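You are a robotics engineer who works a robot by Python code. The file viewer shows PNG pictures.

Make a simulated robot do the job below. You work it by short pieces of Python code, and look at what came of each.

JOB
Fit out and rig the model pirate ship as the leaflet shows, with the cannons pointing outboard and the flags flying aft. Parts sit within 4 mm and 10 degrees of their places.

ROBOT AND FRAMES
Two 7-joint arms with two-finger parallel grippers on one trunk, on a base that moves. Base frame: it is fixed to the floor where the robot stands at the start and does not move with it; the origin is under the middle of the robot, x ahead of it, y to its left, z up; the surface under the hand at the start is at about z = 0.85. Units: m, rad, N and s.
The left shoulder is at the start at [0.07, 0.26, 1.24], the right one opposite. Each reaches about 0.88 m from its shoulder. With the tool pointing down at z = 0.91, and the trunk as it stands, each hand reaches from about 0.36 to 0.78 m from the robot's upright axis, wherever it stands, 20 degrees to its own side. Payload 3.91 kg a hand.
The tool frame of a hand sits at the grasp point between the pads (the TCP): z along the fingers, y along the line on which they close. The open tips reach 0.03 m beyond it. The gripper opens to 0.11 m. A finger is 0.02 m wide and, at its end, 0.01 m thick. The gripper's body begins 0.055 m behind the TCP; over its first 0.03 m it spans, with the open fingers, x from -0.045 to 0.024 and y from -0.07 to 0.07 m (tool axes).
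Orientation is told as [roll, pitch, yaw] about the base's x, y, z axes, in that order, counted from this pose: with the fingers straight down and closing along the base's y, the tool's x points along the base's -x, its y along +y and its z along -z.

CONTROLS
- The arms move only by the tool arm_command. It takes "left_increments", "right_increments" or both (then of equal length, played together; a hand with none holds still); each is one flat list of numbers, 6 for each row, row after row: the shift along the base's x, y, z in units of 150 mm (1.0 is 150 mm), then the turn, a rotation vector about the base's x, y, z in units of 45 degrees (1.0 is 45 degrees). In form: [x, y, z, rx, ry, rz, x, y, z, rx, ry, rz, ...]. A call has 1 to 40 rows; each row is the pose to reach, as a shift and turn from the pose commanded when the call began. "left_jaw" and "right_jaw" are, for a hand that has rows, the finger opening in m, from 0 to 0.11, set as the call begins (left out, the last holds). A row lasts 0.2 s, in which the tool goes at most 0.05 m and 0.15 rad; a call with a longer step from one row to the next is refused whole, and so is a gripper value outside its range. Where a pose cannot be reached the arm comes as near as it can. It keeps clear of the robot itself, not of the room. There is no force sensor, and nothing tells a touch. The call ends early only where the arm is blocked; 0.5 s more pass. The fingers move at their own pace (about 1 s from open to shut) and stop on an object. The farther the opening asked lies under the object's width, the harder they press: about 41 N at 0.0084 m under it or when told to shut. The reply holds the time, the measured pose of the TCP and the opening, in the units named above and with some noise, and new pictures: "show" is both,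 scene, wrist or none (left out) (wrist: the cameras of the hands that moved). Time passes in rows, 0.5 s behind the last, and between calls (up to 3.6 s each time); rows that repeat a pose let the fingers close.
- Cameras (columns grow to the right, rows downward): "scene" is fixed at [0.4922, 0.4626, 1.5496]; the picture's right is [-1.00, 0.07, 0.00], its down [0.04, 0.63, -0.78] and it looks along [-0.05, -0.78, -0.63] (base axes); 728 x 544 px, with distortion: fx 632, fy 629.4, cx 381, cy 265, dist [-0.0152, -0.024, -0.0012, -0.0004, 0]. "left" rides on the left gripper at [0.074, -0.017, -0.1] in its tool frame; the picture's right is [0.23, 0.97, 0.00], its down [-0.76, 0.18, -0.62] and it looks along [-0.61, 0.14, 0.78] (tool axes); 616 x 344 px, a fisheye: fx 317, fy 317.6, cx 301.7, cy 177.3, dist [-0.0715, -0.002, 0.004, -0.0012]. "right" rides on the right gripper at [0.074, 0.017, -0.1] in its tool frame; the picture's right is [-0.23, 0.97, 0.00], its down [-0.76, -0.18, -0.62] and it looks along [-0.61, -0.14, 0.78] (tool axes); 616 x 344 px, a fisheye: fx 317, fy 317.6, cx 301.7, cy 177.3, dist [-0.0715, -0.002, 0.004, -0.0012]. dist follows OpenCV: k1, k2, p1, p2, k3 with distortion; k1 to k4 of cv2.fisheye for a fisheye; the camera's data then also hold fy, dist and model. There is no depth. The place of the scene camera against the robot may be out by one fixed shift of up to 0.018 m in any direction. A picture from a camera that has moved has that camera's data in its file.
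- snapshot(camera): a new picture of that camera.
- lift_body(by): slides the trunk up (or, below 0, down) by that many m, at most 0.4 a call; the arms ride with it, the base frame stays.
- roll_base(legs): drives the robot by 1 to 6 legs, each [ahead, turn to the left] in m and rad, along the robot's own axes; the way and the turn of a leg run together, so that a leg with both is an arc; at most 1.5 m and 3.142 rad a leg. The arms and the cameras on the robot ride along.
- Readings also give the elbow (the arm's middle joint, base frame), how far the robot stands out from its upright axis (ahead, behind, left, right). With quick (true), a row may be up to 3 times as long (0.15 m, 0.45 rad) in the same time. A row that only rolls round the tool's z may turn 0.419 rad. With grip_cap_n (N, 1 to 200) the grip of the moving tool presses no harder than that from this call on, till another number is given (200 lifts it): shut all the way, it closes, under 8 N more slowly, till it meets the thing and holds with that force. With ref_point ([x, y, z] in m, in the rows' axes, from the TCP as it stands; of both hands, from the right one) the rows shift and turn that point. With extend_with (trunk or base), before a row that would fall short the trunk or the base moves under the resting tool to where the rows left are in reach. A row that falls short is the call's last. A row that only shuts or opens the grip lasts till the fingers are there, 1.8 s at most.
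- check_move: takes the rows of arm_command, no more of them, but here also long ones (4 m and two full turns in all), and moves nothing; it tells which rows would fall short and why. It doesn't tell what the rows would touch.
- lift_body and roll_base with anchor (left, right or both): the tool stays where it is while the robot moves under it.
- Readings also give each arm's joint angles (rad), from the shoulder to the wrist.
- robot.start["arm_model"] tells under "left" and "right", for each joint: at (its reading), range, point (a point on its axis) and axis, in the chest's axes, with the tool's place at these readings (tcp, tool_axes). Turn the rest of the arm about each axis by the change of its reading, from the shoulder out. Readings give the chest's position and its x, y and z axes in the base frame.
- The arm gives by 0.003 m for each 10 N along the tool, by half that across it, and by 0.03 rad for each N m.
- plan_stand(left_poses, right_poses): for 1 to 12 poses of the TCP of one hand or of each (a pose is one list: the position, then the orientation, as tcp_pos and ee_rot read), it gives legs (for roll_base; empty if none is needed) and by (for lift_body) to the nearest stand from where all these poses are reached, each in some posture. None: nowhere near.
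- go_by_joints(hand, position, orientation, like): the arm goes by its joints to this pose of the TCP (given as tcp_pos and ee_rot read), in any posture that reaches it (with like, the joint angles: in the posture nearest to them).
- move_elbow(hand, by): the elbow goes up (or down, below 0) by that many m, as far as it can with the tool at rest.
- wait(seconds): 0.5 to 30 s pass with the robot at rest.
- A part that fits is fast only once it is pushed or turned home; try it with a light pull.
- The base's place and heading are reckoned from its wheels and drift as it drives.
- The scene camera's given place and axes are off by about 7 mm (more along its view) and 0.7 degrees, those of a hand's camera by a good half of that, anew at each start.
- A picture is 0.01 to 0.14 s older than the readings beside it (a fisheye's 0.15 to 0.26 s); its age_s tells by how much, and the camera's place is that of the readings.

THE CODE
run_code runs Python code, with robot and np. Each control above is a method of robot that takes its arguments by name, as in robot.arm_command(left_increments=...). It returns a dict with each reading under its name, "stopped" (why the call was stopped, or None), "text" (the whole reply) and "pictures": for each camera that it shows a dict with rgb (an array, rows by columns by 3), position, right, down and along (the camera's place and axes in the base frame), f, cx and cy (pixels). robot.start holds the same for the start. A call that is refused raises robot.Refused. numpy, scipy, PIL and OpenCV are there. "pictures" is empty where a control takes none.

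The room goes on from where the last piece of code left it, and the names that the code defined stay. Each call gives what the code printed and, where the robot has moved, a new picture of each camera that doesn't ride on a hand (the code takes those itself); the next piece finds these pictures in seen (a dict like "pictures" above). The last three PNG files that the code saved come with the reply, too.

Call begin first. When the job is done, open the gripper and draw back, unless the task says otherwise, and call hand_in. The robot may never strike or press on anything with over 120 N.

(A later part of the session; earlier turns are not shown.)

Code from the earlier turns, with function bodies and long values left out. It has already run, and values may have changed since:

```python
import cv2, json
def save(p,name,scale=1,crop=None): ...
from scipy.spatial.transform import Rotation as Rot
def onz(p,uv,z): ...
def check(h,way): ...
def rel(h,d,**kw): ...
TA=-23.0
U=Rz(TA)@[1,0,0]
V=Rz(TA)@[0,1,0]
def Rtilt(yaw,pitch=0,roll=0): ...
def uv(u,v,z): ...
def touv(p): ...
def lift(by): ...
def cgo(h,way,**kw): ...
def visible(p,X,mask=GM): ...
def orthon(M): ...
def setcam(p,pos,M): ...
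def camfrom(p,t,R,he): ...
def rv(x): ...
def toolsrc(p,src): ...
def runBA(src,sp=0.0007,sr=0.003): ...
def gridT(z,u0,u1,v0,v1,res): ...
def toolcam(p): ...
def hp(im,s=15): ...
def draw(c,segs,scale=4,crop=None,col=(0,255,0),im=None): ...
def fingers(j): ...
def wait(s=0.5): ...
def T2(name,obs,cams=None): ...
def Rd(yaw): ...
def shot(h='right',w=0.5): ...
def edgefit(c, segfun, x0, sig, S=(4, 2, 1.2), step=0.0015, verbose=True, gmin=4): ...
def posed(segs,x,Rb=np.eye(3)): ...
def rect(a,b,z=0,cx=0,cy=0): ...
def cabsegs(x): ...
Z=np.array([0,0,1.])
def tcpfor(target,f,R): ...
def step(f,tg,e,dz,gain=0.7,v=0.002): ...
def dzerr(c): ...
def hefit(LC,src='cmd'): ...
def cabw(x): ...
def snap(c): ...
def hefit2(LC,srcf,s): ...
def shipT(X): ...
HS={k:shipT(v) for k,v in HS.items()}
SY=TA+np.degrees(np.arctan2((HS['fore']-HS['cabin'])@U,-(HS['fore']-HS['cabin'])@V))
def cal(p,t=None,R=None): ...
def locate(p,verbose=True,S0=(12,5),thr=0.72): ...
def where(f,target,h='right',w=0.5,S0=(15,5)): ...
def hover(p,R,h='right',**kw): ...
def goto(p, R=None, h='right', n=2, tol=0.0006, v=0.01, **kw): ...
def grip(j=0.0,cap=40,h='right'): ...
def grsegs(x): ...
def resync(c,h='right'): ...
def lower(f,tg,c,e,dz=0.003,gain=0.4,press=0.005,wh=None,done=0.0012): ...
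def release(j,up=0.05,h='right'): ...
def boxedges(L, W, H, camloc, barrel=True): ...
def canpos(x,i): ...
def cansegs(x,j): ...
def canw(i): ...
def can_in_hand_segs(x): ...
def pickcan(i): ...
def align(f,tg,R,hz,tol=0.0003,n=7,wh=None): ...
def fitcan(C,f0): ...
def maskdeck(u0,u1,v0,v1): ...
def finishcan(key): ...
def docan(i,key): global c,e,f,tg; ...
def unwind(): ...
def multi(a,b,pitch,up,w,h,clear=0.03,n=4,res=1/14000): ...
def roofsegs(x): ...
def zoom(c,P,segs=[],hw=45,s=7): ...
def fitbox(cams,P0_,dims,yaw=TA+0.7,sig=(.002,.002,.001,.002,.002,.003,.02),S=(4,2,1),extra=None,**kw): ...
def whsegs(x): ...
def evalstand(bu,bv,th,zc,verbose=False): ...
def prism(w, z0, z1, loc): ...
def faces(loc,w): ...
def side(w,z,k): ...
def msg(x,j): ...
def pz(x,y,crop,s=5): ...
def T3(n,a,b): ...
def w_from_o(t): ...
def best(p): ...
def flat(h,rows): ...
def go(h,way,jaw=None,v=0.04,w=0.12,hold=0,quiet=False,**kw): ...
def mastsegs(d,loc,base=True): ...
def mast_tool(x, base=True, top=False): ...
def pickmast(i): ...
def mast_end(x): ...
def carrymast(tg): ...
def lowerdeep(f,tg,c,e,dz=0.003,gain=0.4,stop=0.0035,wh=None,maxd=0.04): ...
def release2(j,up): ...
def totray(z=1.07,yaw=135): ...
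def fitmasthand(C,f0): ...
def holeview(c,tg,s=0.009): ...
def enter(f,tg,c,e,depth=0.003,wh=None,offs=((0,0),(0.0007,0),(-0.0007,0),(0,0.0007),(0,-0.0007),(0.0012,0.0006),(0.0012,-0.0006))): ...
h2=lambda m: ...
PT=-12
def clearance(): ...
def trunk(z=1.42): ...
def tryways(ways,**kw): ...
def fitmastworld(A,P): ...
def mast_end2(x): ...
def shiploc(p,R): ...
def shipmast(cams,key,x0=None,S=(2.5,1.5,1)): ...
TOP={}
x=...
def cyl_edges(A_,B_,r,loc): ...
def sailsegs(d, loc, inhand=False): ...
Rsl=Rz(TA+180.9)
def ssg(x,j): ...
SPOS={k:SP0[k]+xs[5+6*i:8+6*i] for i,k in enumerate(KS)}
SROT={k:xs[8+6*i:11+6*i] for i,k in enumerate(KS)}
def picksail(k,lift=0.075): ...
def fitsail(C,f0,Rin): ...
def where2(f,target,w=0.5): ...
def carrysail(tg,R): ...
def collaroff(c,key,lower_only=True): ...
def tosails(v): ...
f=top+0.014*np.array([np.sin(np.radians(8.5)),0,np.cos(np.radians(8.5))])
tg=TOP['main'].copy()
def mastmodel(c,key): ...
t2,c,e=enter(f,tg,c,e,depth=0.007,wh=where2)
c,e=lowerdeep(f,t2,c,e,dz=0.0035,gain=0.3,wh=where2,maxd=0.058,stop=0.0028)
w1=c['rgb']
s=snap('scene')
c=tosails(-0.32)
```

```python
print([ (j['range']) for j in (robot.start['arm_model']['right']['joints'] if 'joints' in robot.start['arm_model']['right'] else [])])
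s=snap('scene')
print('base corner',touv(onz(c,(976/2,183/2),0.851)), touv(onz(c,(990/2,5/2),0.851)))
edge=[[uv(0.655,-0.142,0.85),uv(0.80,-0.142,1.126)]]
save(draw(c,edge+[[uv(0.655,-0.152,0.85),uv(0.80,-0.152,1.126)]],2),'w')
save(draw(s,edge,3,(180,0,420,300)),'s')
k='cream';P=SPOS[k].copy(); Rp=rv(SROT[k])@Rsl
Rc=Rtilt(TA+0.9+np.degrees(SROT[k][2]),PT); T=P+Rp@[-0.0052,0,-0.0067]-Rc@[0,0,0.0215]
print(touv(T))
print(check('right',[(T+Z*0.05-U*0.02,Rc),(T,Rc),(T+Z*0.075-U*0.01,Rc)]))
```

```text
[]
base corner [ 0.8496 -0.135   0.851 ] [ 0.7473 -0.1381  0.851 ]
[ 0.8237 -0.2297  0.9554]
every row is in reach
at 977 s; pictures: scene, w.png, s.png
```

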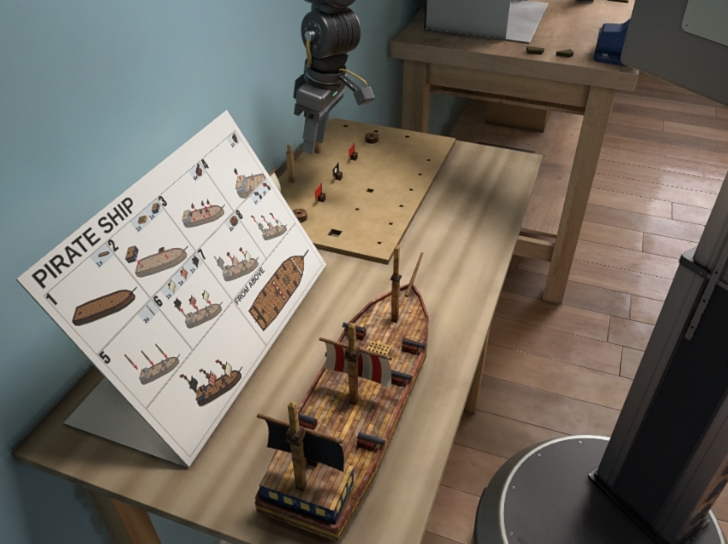

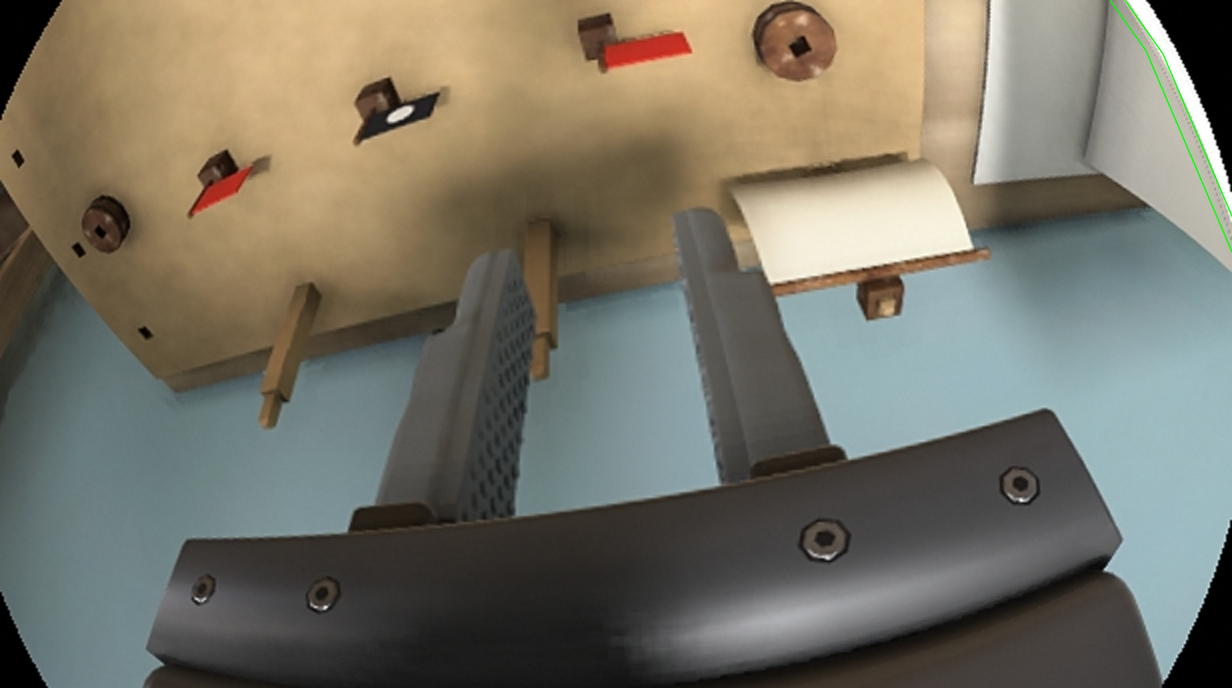

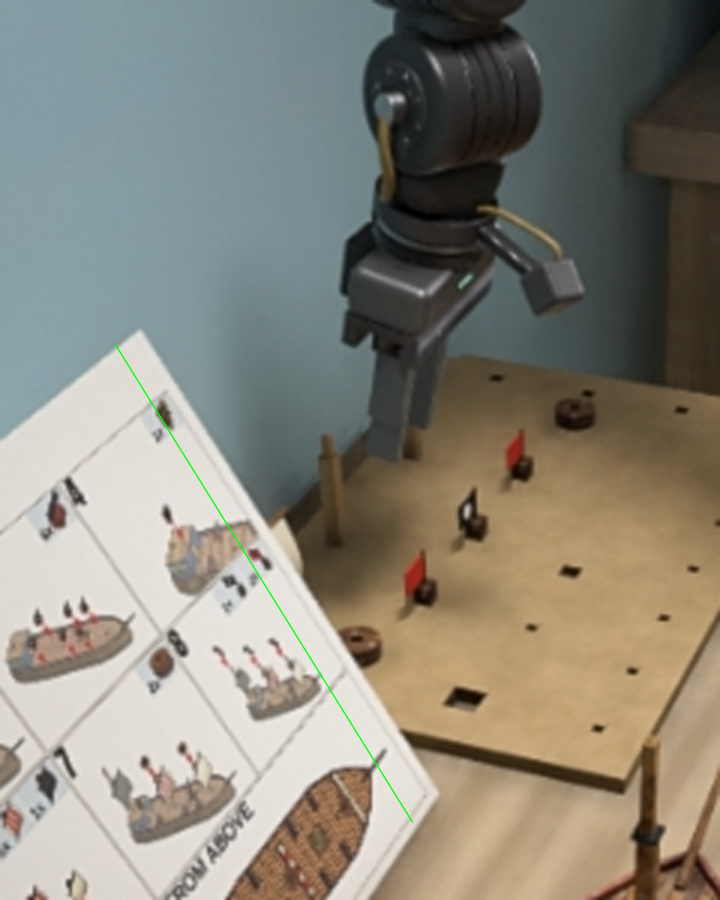

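```python
s0=snap('scene')
def leafmove(s0,s):
    g=lambda p: cv2.cvtColor(p['rgb'][130:300,130:300],cv2.COLOR_RGB2GRAY).astype(np.float32)
    a,b=g(s0),g(s)
    r=cv2.matchTemplate(b,a[40:140,30:110],cv2.TM_CCOEFF_NORMED); _,m,_,l=cv2.minMaxLoc(r)
    return (l[0]-30,l[1]-40,round(m,3))
cgo('right',[(T+Z*0.05-U*0.02-V*0.03,Rc)],jaw=0.034,quiet=True,v=0.02)
c=shot(); resync(c); clearance()
for d in (0.015,0.0):
    cgo('right',[(T+Z*0.05-U*0.02-V*d,Rc)],quiet=True,v=0.005)
    c=shot(); print(touv(c['tool'][0]),leafmove(s0,snap('scene'))); clearance()
save(c['rgb'],'w',2); save(snap('scene')['rgb'],'s',3,(180,0,420,300))
```

```text
u of elbow,j5,j6 [0.657 0.76  0.763] z [1.404 1.269 1.192] body max u 0.836 q [1.59, 1.356, -2.211, 1.58, -0.857, -0.188, 2.709]
[ 0.8035 -0.2454  1.0049] (0, 0, 1.0)
u of elbow,j5,j6 [0.661 0.762 0.764] z [1.399 1.268 1.19 ] body max u 0.837 q [1.552, 1.326, -2.152, 1.566, -0.89, -0.195, 2.735]
[ 0.8049 -0.2314  1.0047] (0, 0, 1.0)
u of elbow,j5,j6 [0.664 0.763 0.765] z [1.398 1.268 1.19 ] body max u 0.838 q [1.545, 1.295, -2.142, 1.553, -0.899, -0.194, 2.758]
at 982 s; pictures: scene, w.png, s.png
```

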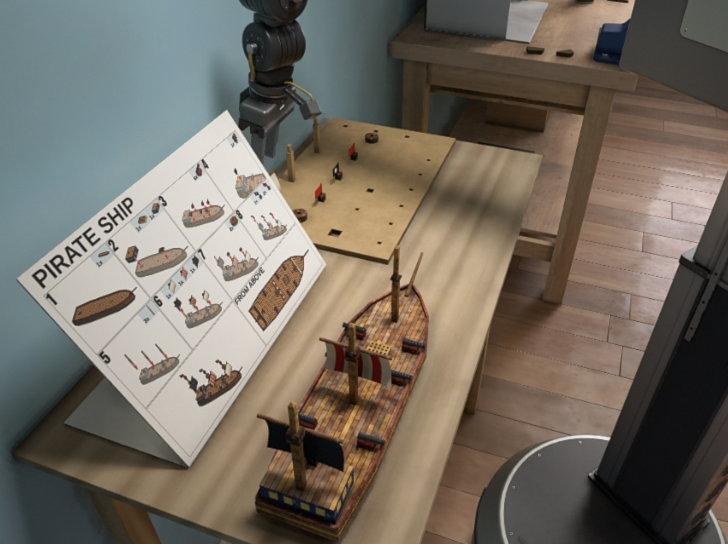

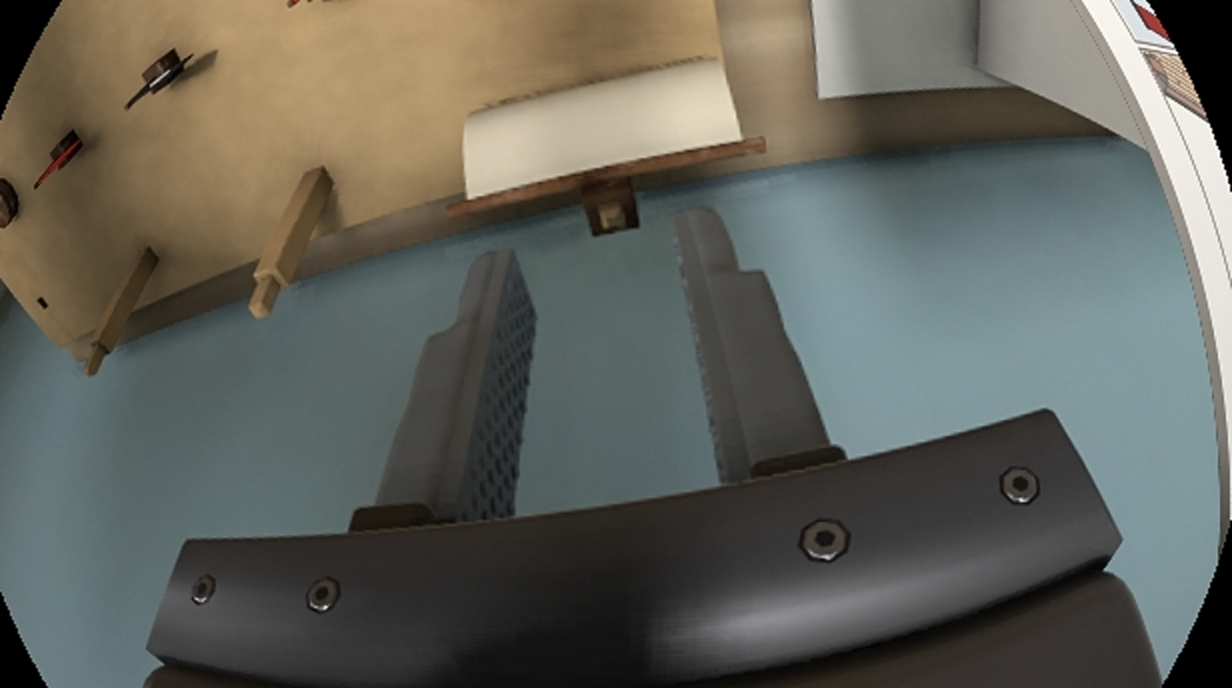

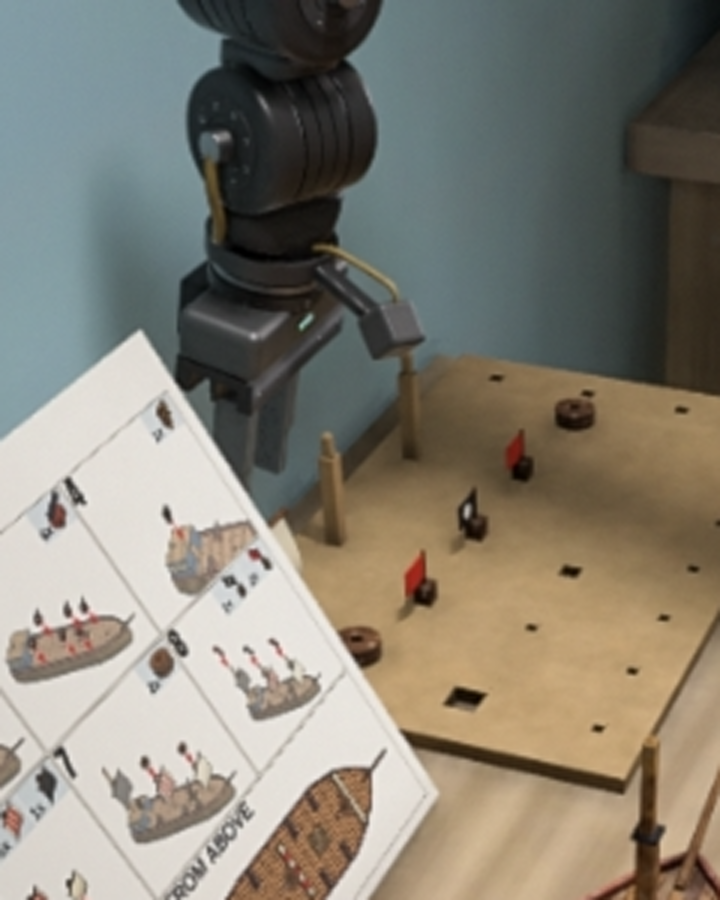

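```python
B,C,f0,Rin=picksail('cream')
print(B['jaw'],C['jaw'],leafmove(s0,snap('scene')))
f1,R2,sg=fitsail(C,f0,Rin)
top=f1-R2@[0,0,-0.014]
print('top',top*1000,'f1',f1*1000, np.degrees(Rot.from_matrix(R2@Rin.T).as_rotvec()))
print('axis in tool',R2[:,2],Rin[:,2])
save(B['rgb'],'b',2); save(C['rgb'],'c',2)
```

```text
goto err [ 0.8 -0.  -0.6] jaw 0.0343
edgefit n 113 med px 0.25 x [ 1.5  -0.67 -0.87]
offset [ 1.6415 -0.0325 -0.872 ]
goto err [-0.4 -0.3  0.5] jaw 0.0343
u of elbow,j5,j6 [0.669 0.778 0.785] z [1.368 1.218 1.14 ] body max u 0.857 q [1.372, 1.208, -2.1, 1.372, -0.768, -0.131, 2.707]
grip 0.0129
expected [ 4.3991  0.0794 13.0116]
0.0129 0.0129 (0, 0, 1.0)
edgefit n 219 med px 0.11 x [ 0.17 -0.   -0.12 -1.16 31.23  1.24  7.14  2.32]
top [ 4.5714  0.077  12.8928] f1 [ 6.9638  0.119  26.6868] [-0.0665  1.7891  0.071 ]
axis in tool [-0.1709 -0.003  -0.9853] [-0.14   -0.0017 -0.9901]
at 994 s; pictures: scene, b.png, c.png
```

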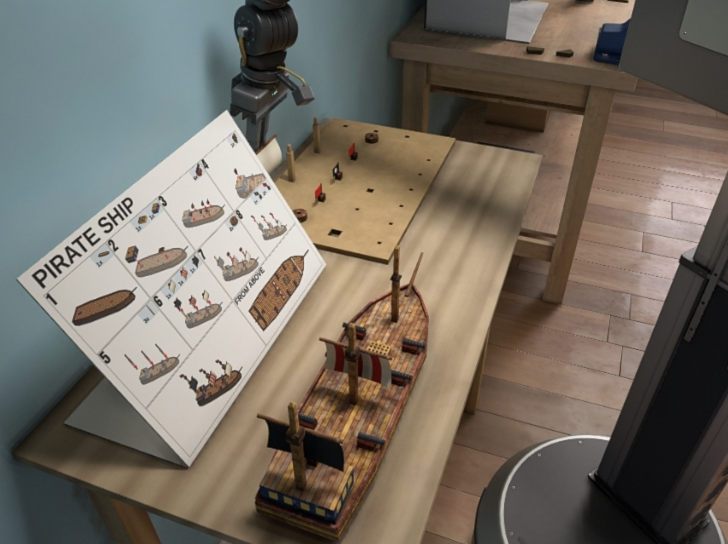

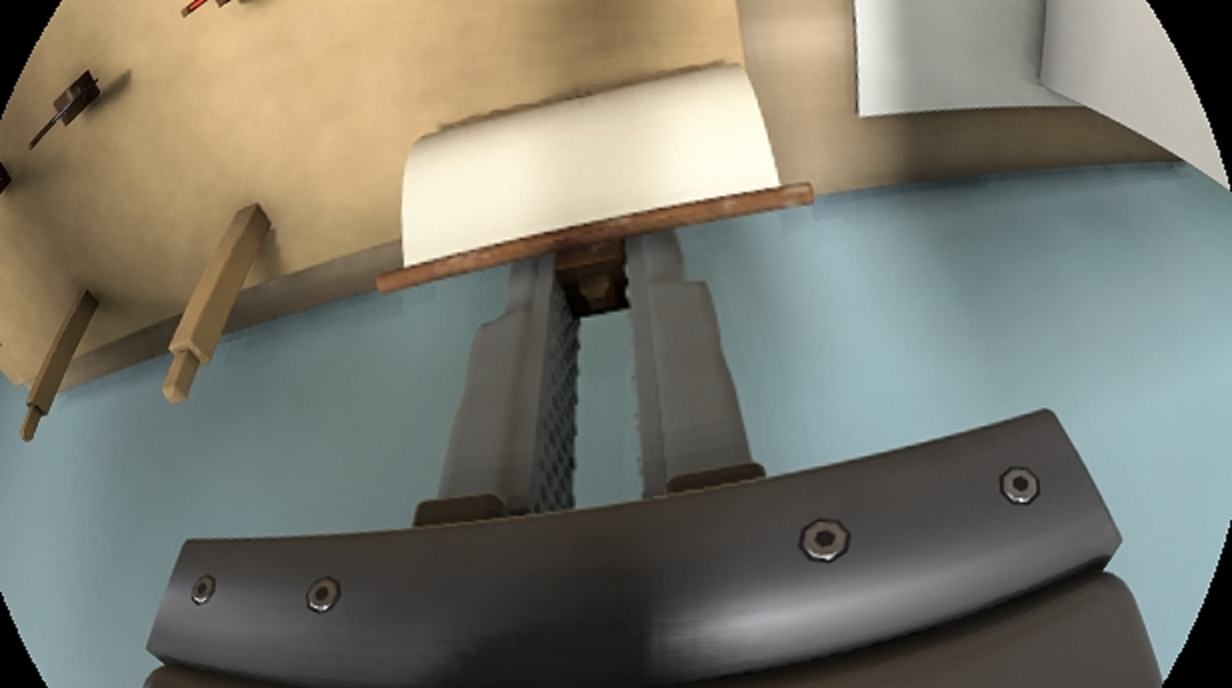

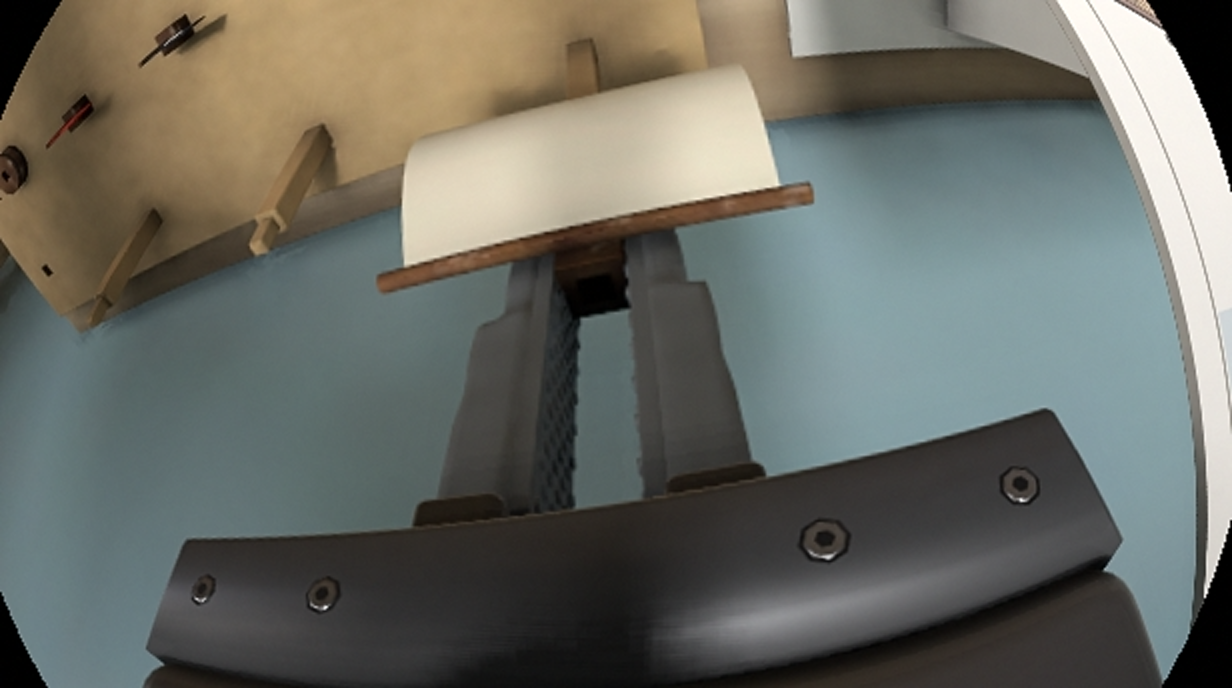

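```python
f=top+0.014*np.array([np.sin(np.radians(8.5)),0,np.cos(np.radians(8.5))]); print(f)
tg=TOP['fore'].copy(); R=Rtilt(SY+90,-8.5)
rel('right',-V*0.04-U*0.02+Z*0.01,v=0.012,hold=1,quiet=True)
carrysail(tg,R)
c,e=where2(f,tg)
Pc=HS['fore']+Z*0.085
save(zoom(c,Pc,mastmodel(c,'fore'),hw=35,s=9),'z'); save(c['rgb'],'w',2)
```

```text
[0.0066 0.0001 0.0267]
q [1.611, 0.764, -1.922, 2.288, -1.206, -0.298, 2.407]
(loc-read [-0.5 -1.   0.8]) vs cmd [-0.7 -0.4  0.7] feat-target [ 0.81 -0.55 36.84]
at 1003 s; pictures: scene, z.png, w.png
```

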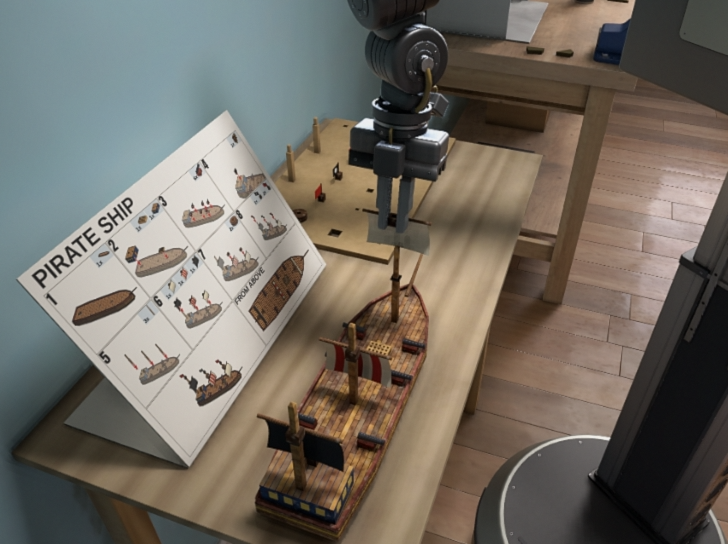

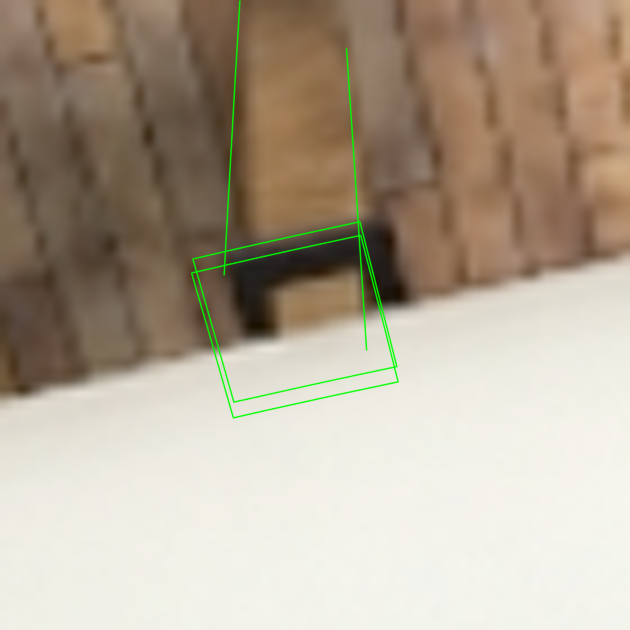

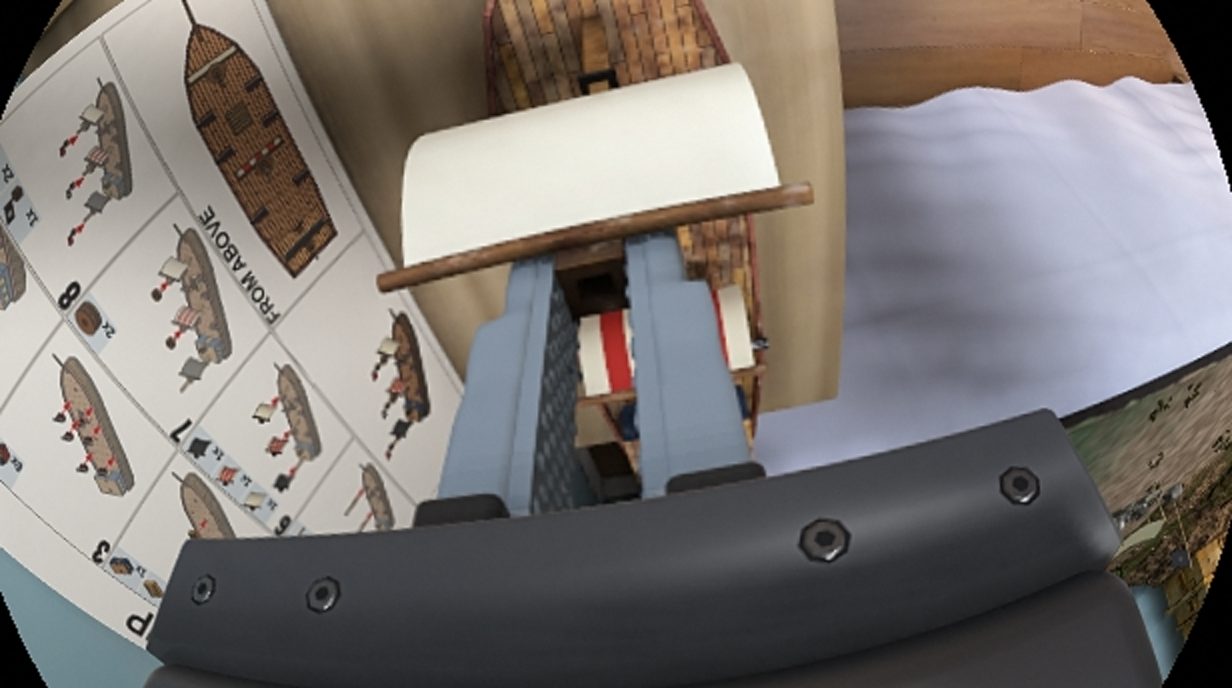

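```python
rel('right',Z*0.045-V*0.02,v=0.015,hold=2,quiet=True)
c1=locate(shot())
rel('right',-V*0.045+U*0.03,v=0.015,hold=2,quiet=True)
c2=locate(shot())
save(np.vstack([cv2.resize(c1['rgb'],None,fx=2,fy=2),cv2.resize(c2['rgb'],None,fx=2,fy=2)]),'w')
```

```text
loc n 34 px 0.06 vs read [-0.3 -2.1  0.7] vs cmd [-1.1 -1.8  0.8] rot [0.06 0.01 0.08]loc n 28 px 0.09 vs read [-0.1 -0.4  0.6] vs cmd [-1.6 -1.   0.9] rot [0.04 0.08 0.16]
at 1007 s; pictures: scene, w.png
```

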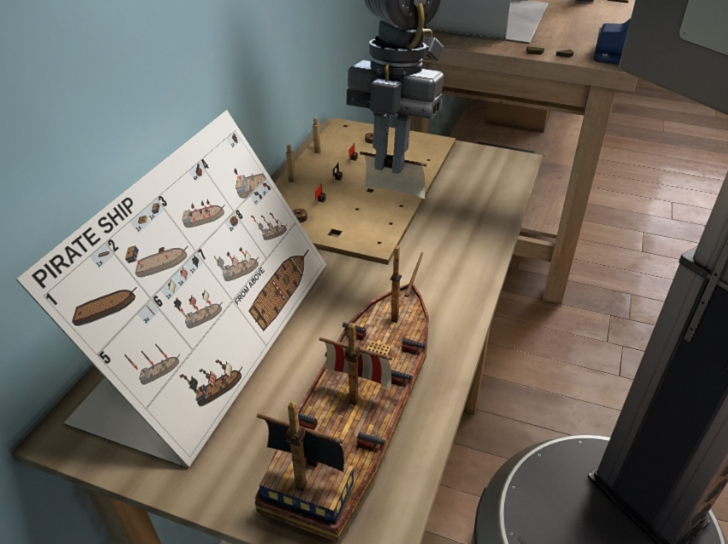

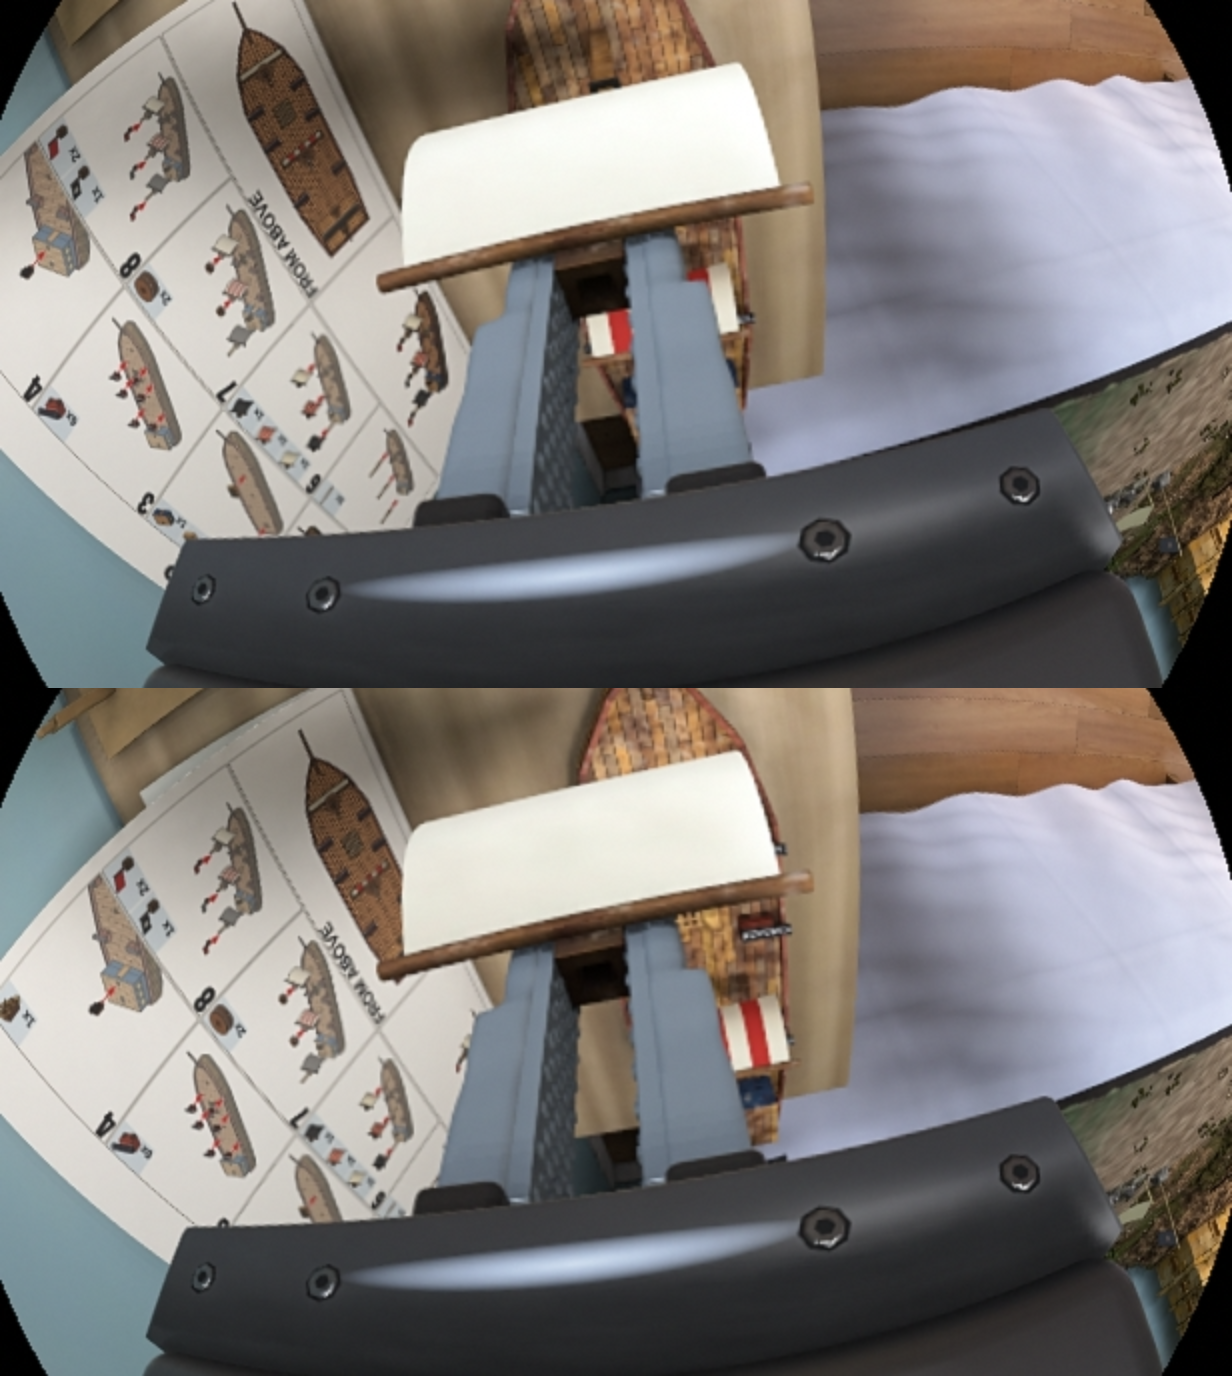

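```python
c0=c
cs=[]
for (u,v,z) in[(0.575,-0.075,1.09),(0.405,-0.075,1.09)]:
    cgo('right',[(uv(u,v,z),R)],quiet=True,v=0.025,hold=2)
    p=shot(); l=locate(p); cs.append(l or p); print(l is not None)
x,tp,sg=shipmast(cs,'fore')
save(np.vstack([draw(cs[j],sg(x,j),2) for j in range(2)]),'w')
```

```text
loc n 69 px 0.09 vs read [ 0.4 -1.4  1.4] vs cmd [-0.  -3.   0.4] rot [0.18 0.2  0.19]True
NO: right hand would fall short: row 1 (row 1: joint 3, 4 at its end (1 is at the shoulder); short by 0.048 m and 0.0 rad; the last pose is in reach with the trunk moved by -0.35 m; with extend_with the robot looks for a place from which the rows are in reach)
Traceback (most recent call last):
  File "code113", line 4, in <module>
    cgo('right',[(uv(u,v,z),R)],quiet=True,v=0.025,hold=2)
    ~~~^^^^^^^^^^^^^^^^^^^^^^^^^^^^^^^^^^^^^^^^^^^^^^^^^^^
  File "code18", line 4, in cgo
    if not c.startswith('every'): print('NO:',c); raise Stop()
                                                  ^^^^^^^^^^^^
Stop
at 1009 s; pictures: scene
```

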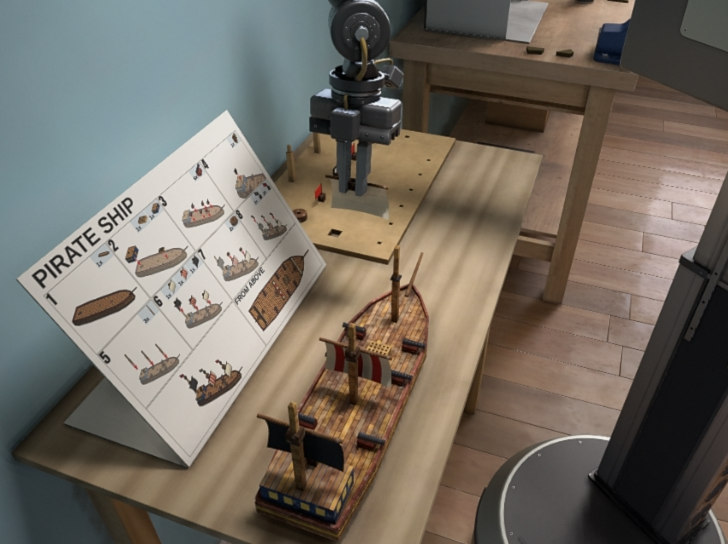

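```python
x,tp,sg=shipmast(cs[:1],'fore')
print(x)
im=zoom(cs[0],HS['fore']+Z*0.08,sg(x,0),hw=70,s=5)
old=TOP['fore'].copy(); TOP['fore']=tp
im2=zoom(c0,Pc,mastmodel(c0,'fore'),hw=35,s=10)
TOP['fore']=old
save(np.hstack([im,im2]),'z'); save(cs[0]['rgb'],'w',2)
```

```text
edgefit n 202 med px 0.18 x [ 0.04 -0.47 -1.8  -0.31 -0.15]
fore top [ 0.4914 -0.0231  1.0239] offset from plumb mm [-0.  -0.2]
[ 0.     -0.0005 -0.0018 -0.0003 -0.0001]
at 1009 s; pictures: z.png, w.png
```

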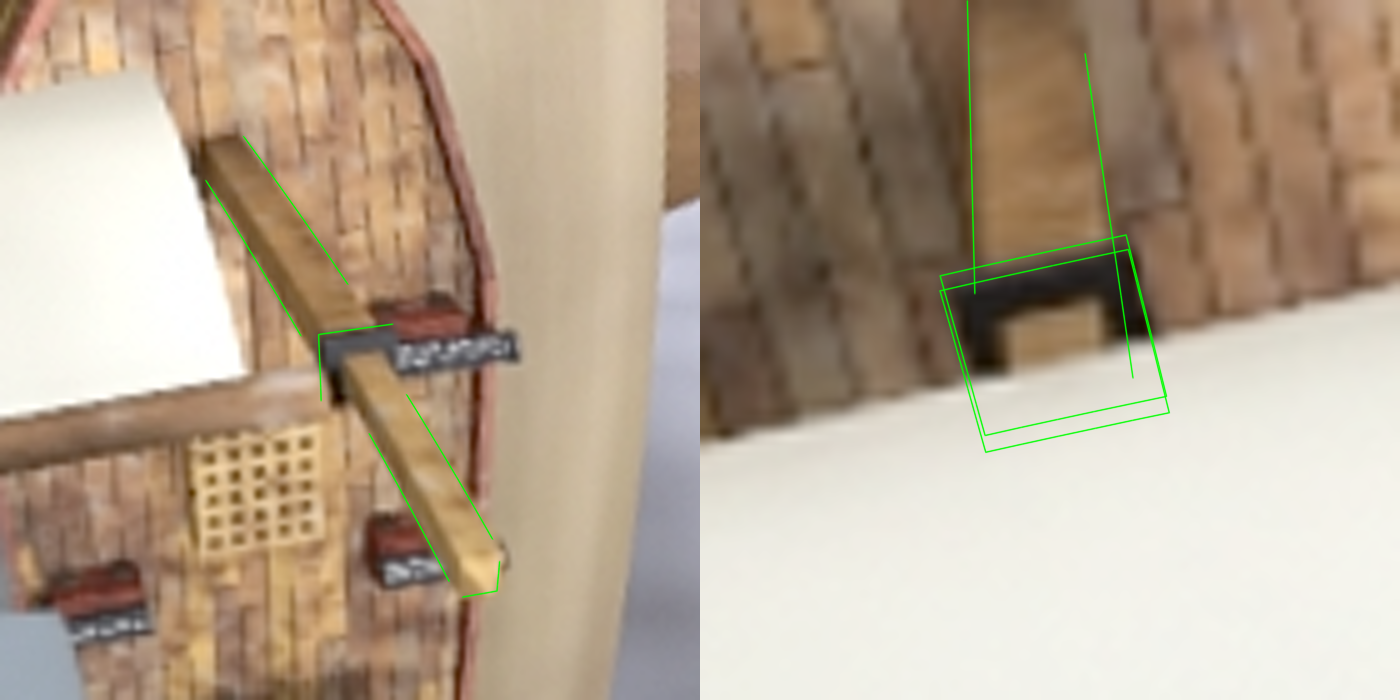

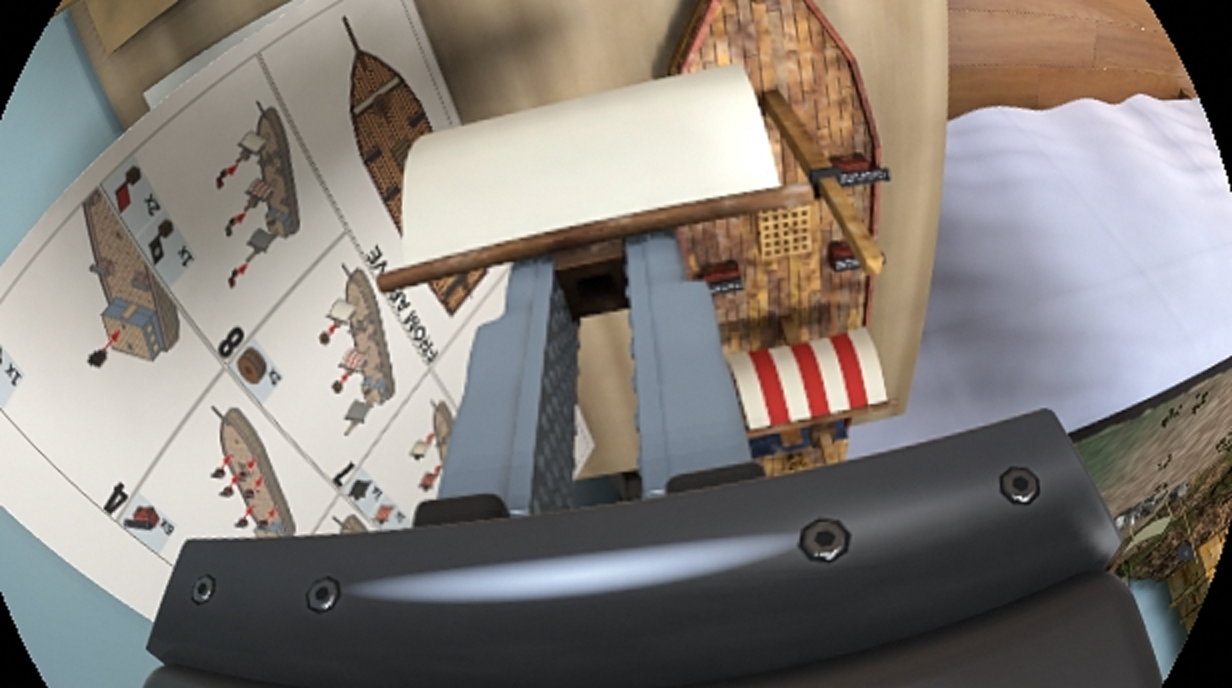

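```python
TOP['fore']=uv(0.4914,-0.0228,1.0232); tg=TOP['fore'].copy()
H=tcpfor(tg+Z*0.03,f,R)
cgo('right',[(H-V*0.04,R),(H,R)],quiet=True,v=0.02,hold=2)
c,e=align(f,tg,R,0.012,tol=0.0005,n=3,wh=where2)
c,e=align(f,tg,R,0.002,tol=0.0005,n=4,wh=where2)
t2,c,e=enter(f,tg,c,e,depth=0.007,wh=where2)
for k in range(4):
    rel('right',-0.3*np.array([e[0],e[1],0])-Z*0.0035,v=0.002,hold=1,quiet=True)
    c,e=where2(f,t2)
    if dzerr(c)>0.0025: break
save(c['rgb'],'w',2)
```

```text
(loc-read [-0.8 -0.4 -0.1]) vs cmd [-1.1 -1.1  0.7] feat-target [-1.17 -1.02 30.64]
(loc-read [ 0.1 -1.1  1. ]) vs cmd [ 0.4 -0.3 -0.2] feat-target [ 0.26 -0.4  13.65]
(loc-read [-1.  -0.8  0.9]) vs cmd [ 0.2  0.  -0.5] feat-target [ 0.27 -0.1  11.97]
(loc-read [-0.9 -0.7  0.8]) vs cmd [0.1 0.1 0. ] feat-target [ 0.36 -0.02 11.99]
(loc-read [-0.5 -0.9  0.3]) vs cmd [-0.9 -0.5  0.7] feat-target [-0.89 -0.52  3.75]
(loc-read [-0.5 -0.8  0.8]) vs cmd [ 0.3  0.2 -0.2] feat-target [-0.01  0.05  2.32]
(loc-read [-0.4 -1.   0.8]) vs cmd [0.  0.3 0.2] feat-target [0.04 0.28 0.71]
(loc-read [-0.8 -1.4  0.4]) vs cmd [-1.   0.  -0.2] feat-target [-1.01 -0.08 -1.53]
(loc-read [-0.8 -1.   0.9]) vs cmd [-1.  -0.1 -0.5] feat-target [-0.52 -0.19 -3.61]
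(loc-read [-0.7 -1.3  0.8]) vs cmd [-1.3 -0.   0. ] feat-target [-0.52 -0.   -4.87]
(loc-read [-0.6 -1.1  0.2]) vs cmd [-0.4  0.4 -0.4] feat-target [ 0.65  0.45 -7.07]
entered with offset (0, 0)
(loc-read [-0.9 -1.2  0.3]) vs cmd [-0.1  0.8  0.8] feat-target [ 0.68  0.69 -9.39]
(loc-read [-0.7 -1.5  1. ]) vs cmd [-0.6 -0.1 -0.5] feat-target [  0.01  -0.37 -14.22]
(loc-read [-0.6 -1.1  0.3]) vs cmd [-0.5  0.  -0.4] feat-target [  0.13  -0.17 -17.56]
(loc-read [-0.9 -1.   0.9]) vs cmd [-0.3  0.3 -0.4] feat-target [  0.3    0.15 -21.08]
at 1027 s; pictures: scene, w.png
```

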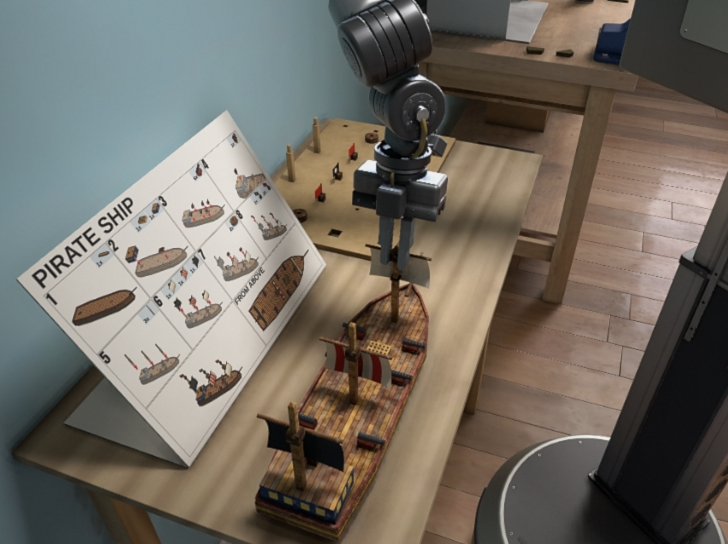

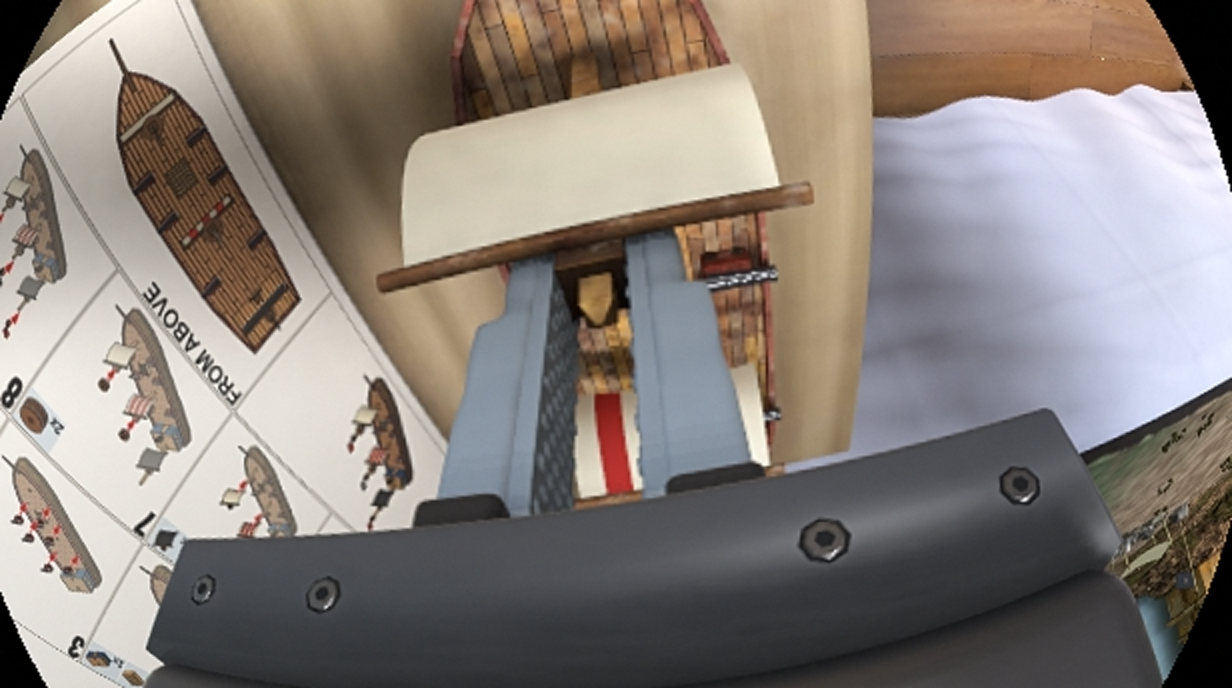

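```python
c,e=lowerdeep(f,t2,c,e,dz=0.0035,gain=0.3,wh=where2,maxd=0.058,stop=0.0025)
save(c['rgb'],'w0',2)
if -0.056<e[2]<-0.051:
    release2(0.034,0.11)
    c=shot(); resync(c); print(touv(c['tool'][0]))
    save(c['rgb'],'w',2)
```

```text
(loc-read [-0.6 -1.6  0.2]) vs cmd [-1.   0.3 -0.7] feat-target [ -0.5    0.07 -24.87]
(loc-read [-0.2 -1.2 -0.2]) vs cmd [-0.6  0.2 -0.2] feat-target [  0.01   0.01 -27.9 ]
(loc-read [-0.3 -1.3  0.5]) vs cmd [-0.5  0.6 -0.8] feat-target [  0.19   0.39 -31.97]
(loc-read [-0.5 -1.1  0.1]) vs cmd [-1.1  0.5 -0.5] feat-target [ -0.53   0.12 -35.14]
(loc-read [-0.9 -1.2  0.5]) vs cmd [-0.1 -0.  -1.2] feat-target [  0.65  -0.44 -39.36]
(loc-read [-0.2 -1.7  0.9]) vs cmd [ 0.4  0.2 -0.3] feat-target [  0.9   -0.05 -41.99]
(loc-read [-1.  -1.4  0. ]) vs cmd [-0.2 -0.1 -0.4] feat-target [  0.02  -0.29 -45.59]
(loc-read [-0.3 -1.2 -0.1]) vs cmd [-0.1  0.1 -0.1] feat-target [  0.14  -0.03 -48.76]
(loc-read [-0.8 -0.9  0.9]) vs cmd [-0.2  0.4 -0.2] feat-target [  0.04   0.19 -52.33]
(loc-read [ 0.2 -0.4  0.4]) vs cmd [-0.   0.8  2.6] feat-target [  0.22   0.57 -53.12]
(loc-read [ 0.  -1.1 -0.3]) vs cmd [-0.2  0.   4.5] feat-target [  0.11  -0.25 -53.19]
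(loc-read [ 0.4 -1.4 -0.2]) vs cmd [-0.2  0.5  1.1] feat-target [ -0.01   0.2  -52.85]
STOPPED AT -52.85
[ 0.4918 -0.0204  1.1054]
at 1046 s; pictures: scene, w0.png, w.png
```

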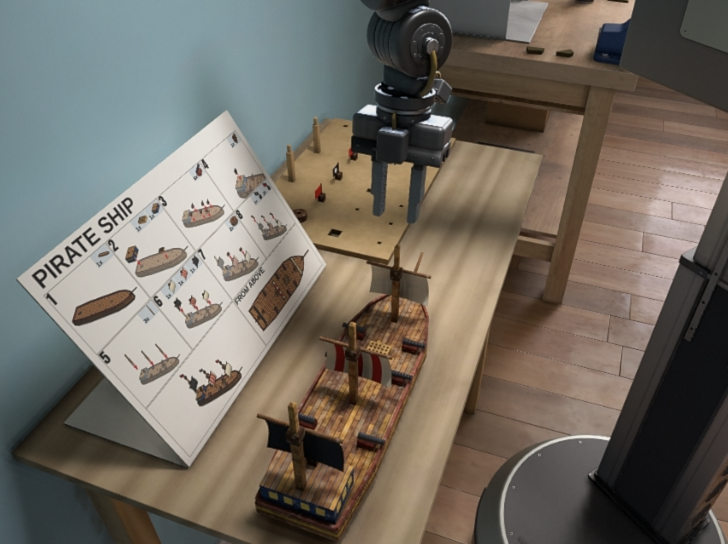

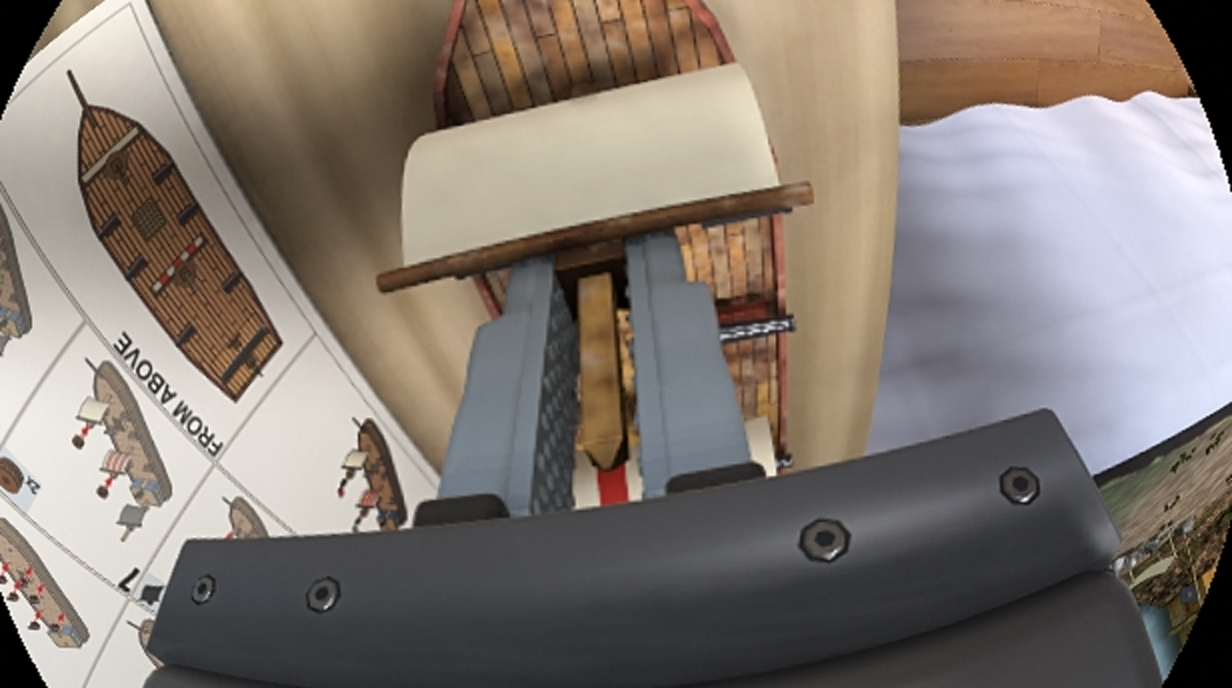

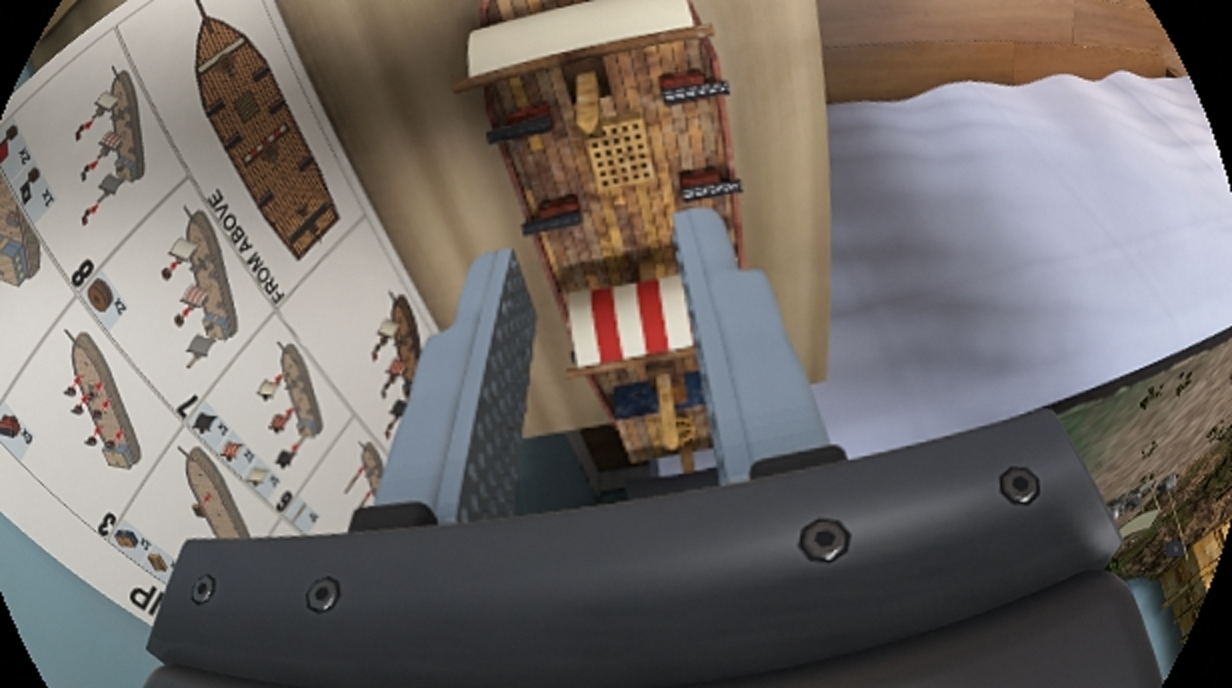

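```python
cgo('right',[(uv(.55,-.13,1.11),Rd(80))],quiet=True)
trunk(1.42)
tryways([[(uv(.62,-.26,z),Rd(67)),(uv(.70,-.27,1.0),Rd(67)),(uv(.755,-.25,0.96),Rd(67))] for z in(1.05,1.03,1.0)],jaw=0.06)
N=[]
c=shot(); resync(c); N.append(c); clearance()
c=hover(uv(.755,-.245,0.925),Rd(67)); N.append(c)
save(np.vstack([cv2.resize(c['rgb'],None,fx=2,fy=2) for c in N]),'w')
save(np.hstack([zoom(c,uv(0.7548,-0.2396,0.87),hw=50,s=6) for c in N]),'z')
```

```text
q [1.403, 1.292, -2.103, 1.527, -0.869, -0.016, 1.178]
u of elbow,j5,j6 [0.663 0.757 0.756] z [1.378 1.229 1.152] body max u 0.827 q [1.403, 1.292, -2.103, 1.525, -0.869, -0.016, 1.178]
at 1053 s; pictures: scene, w.png, z.png
```

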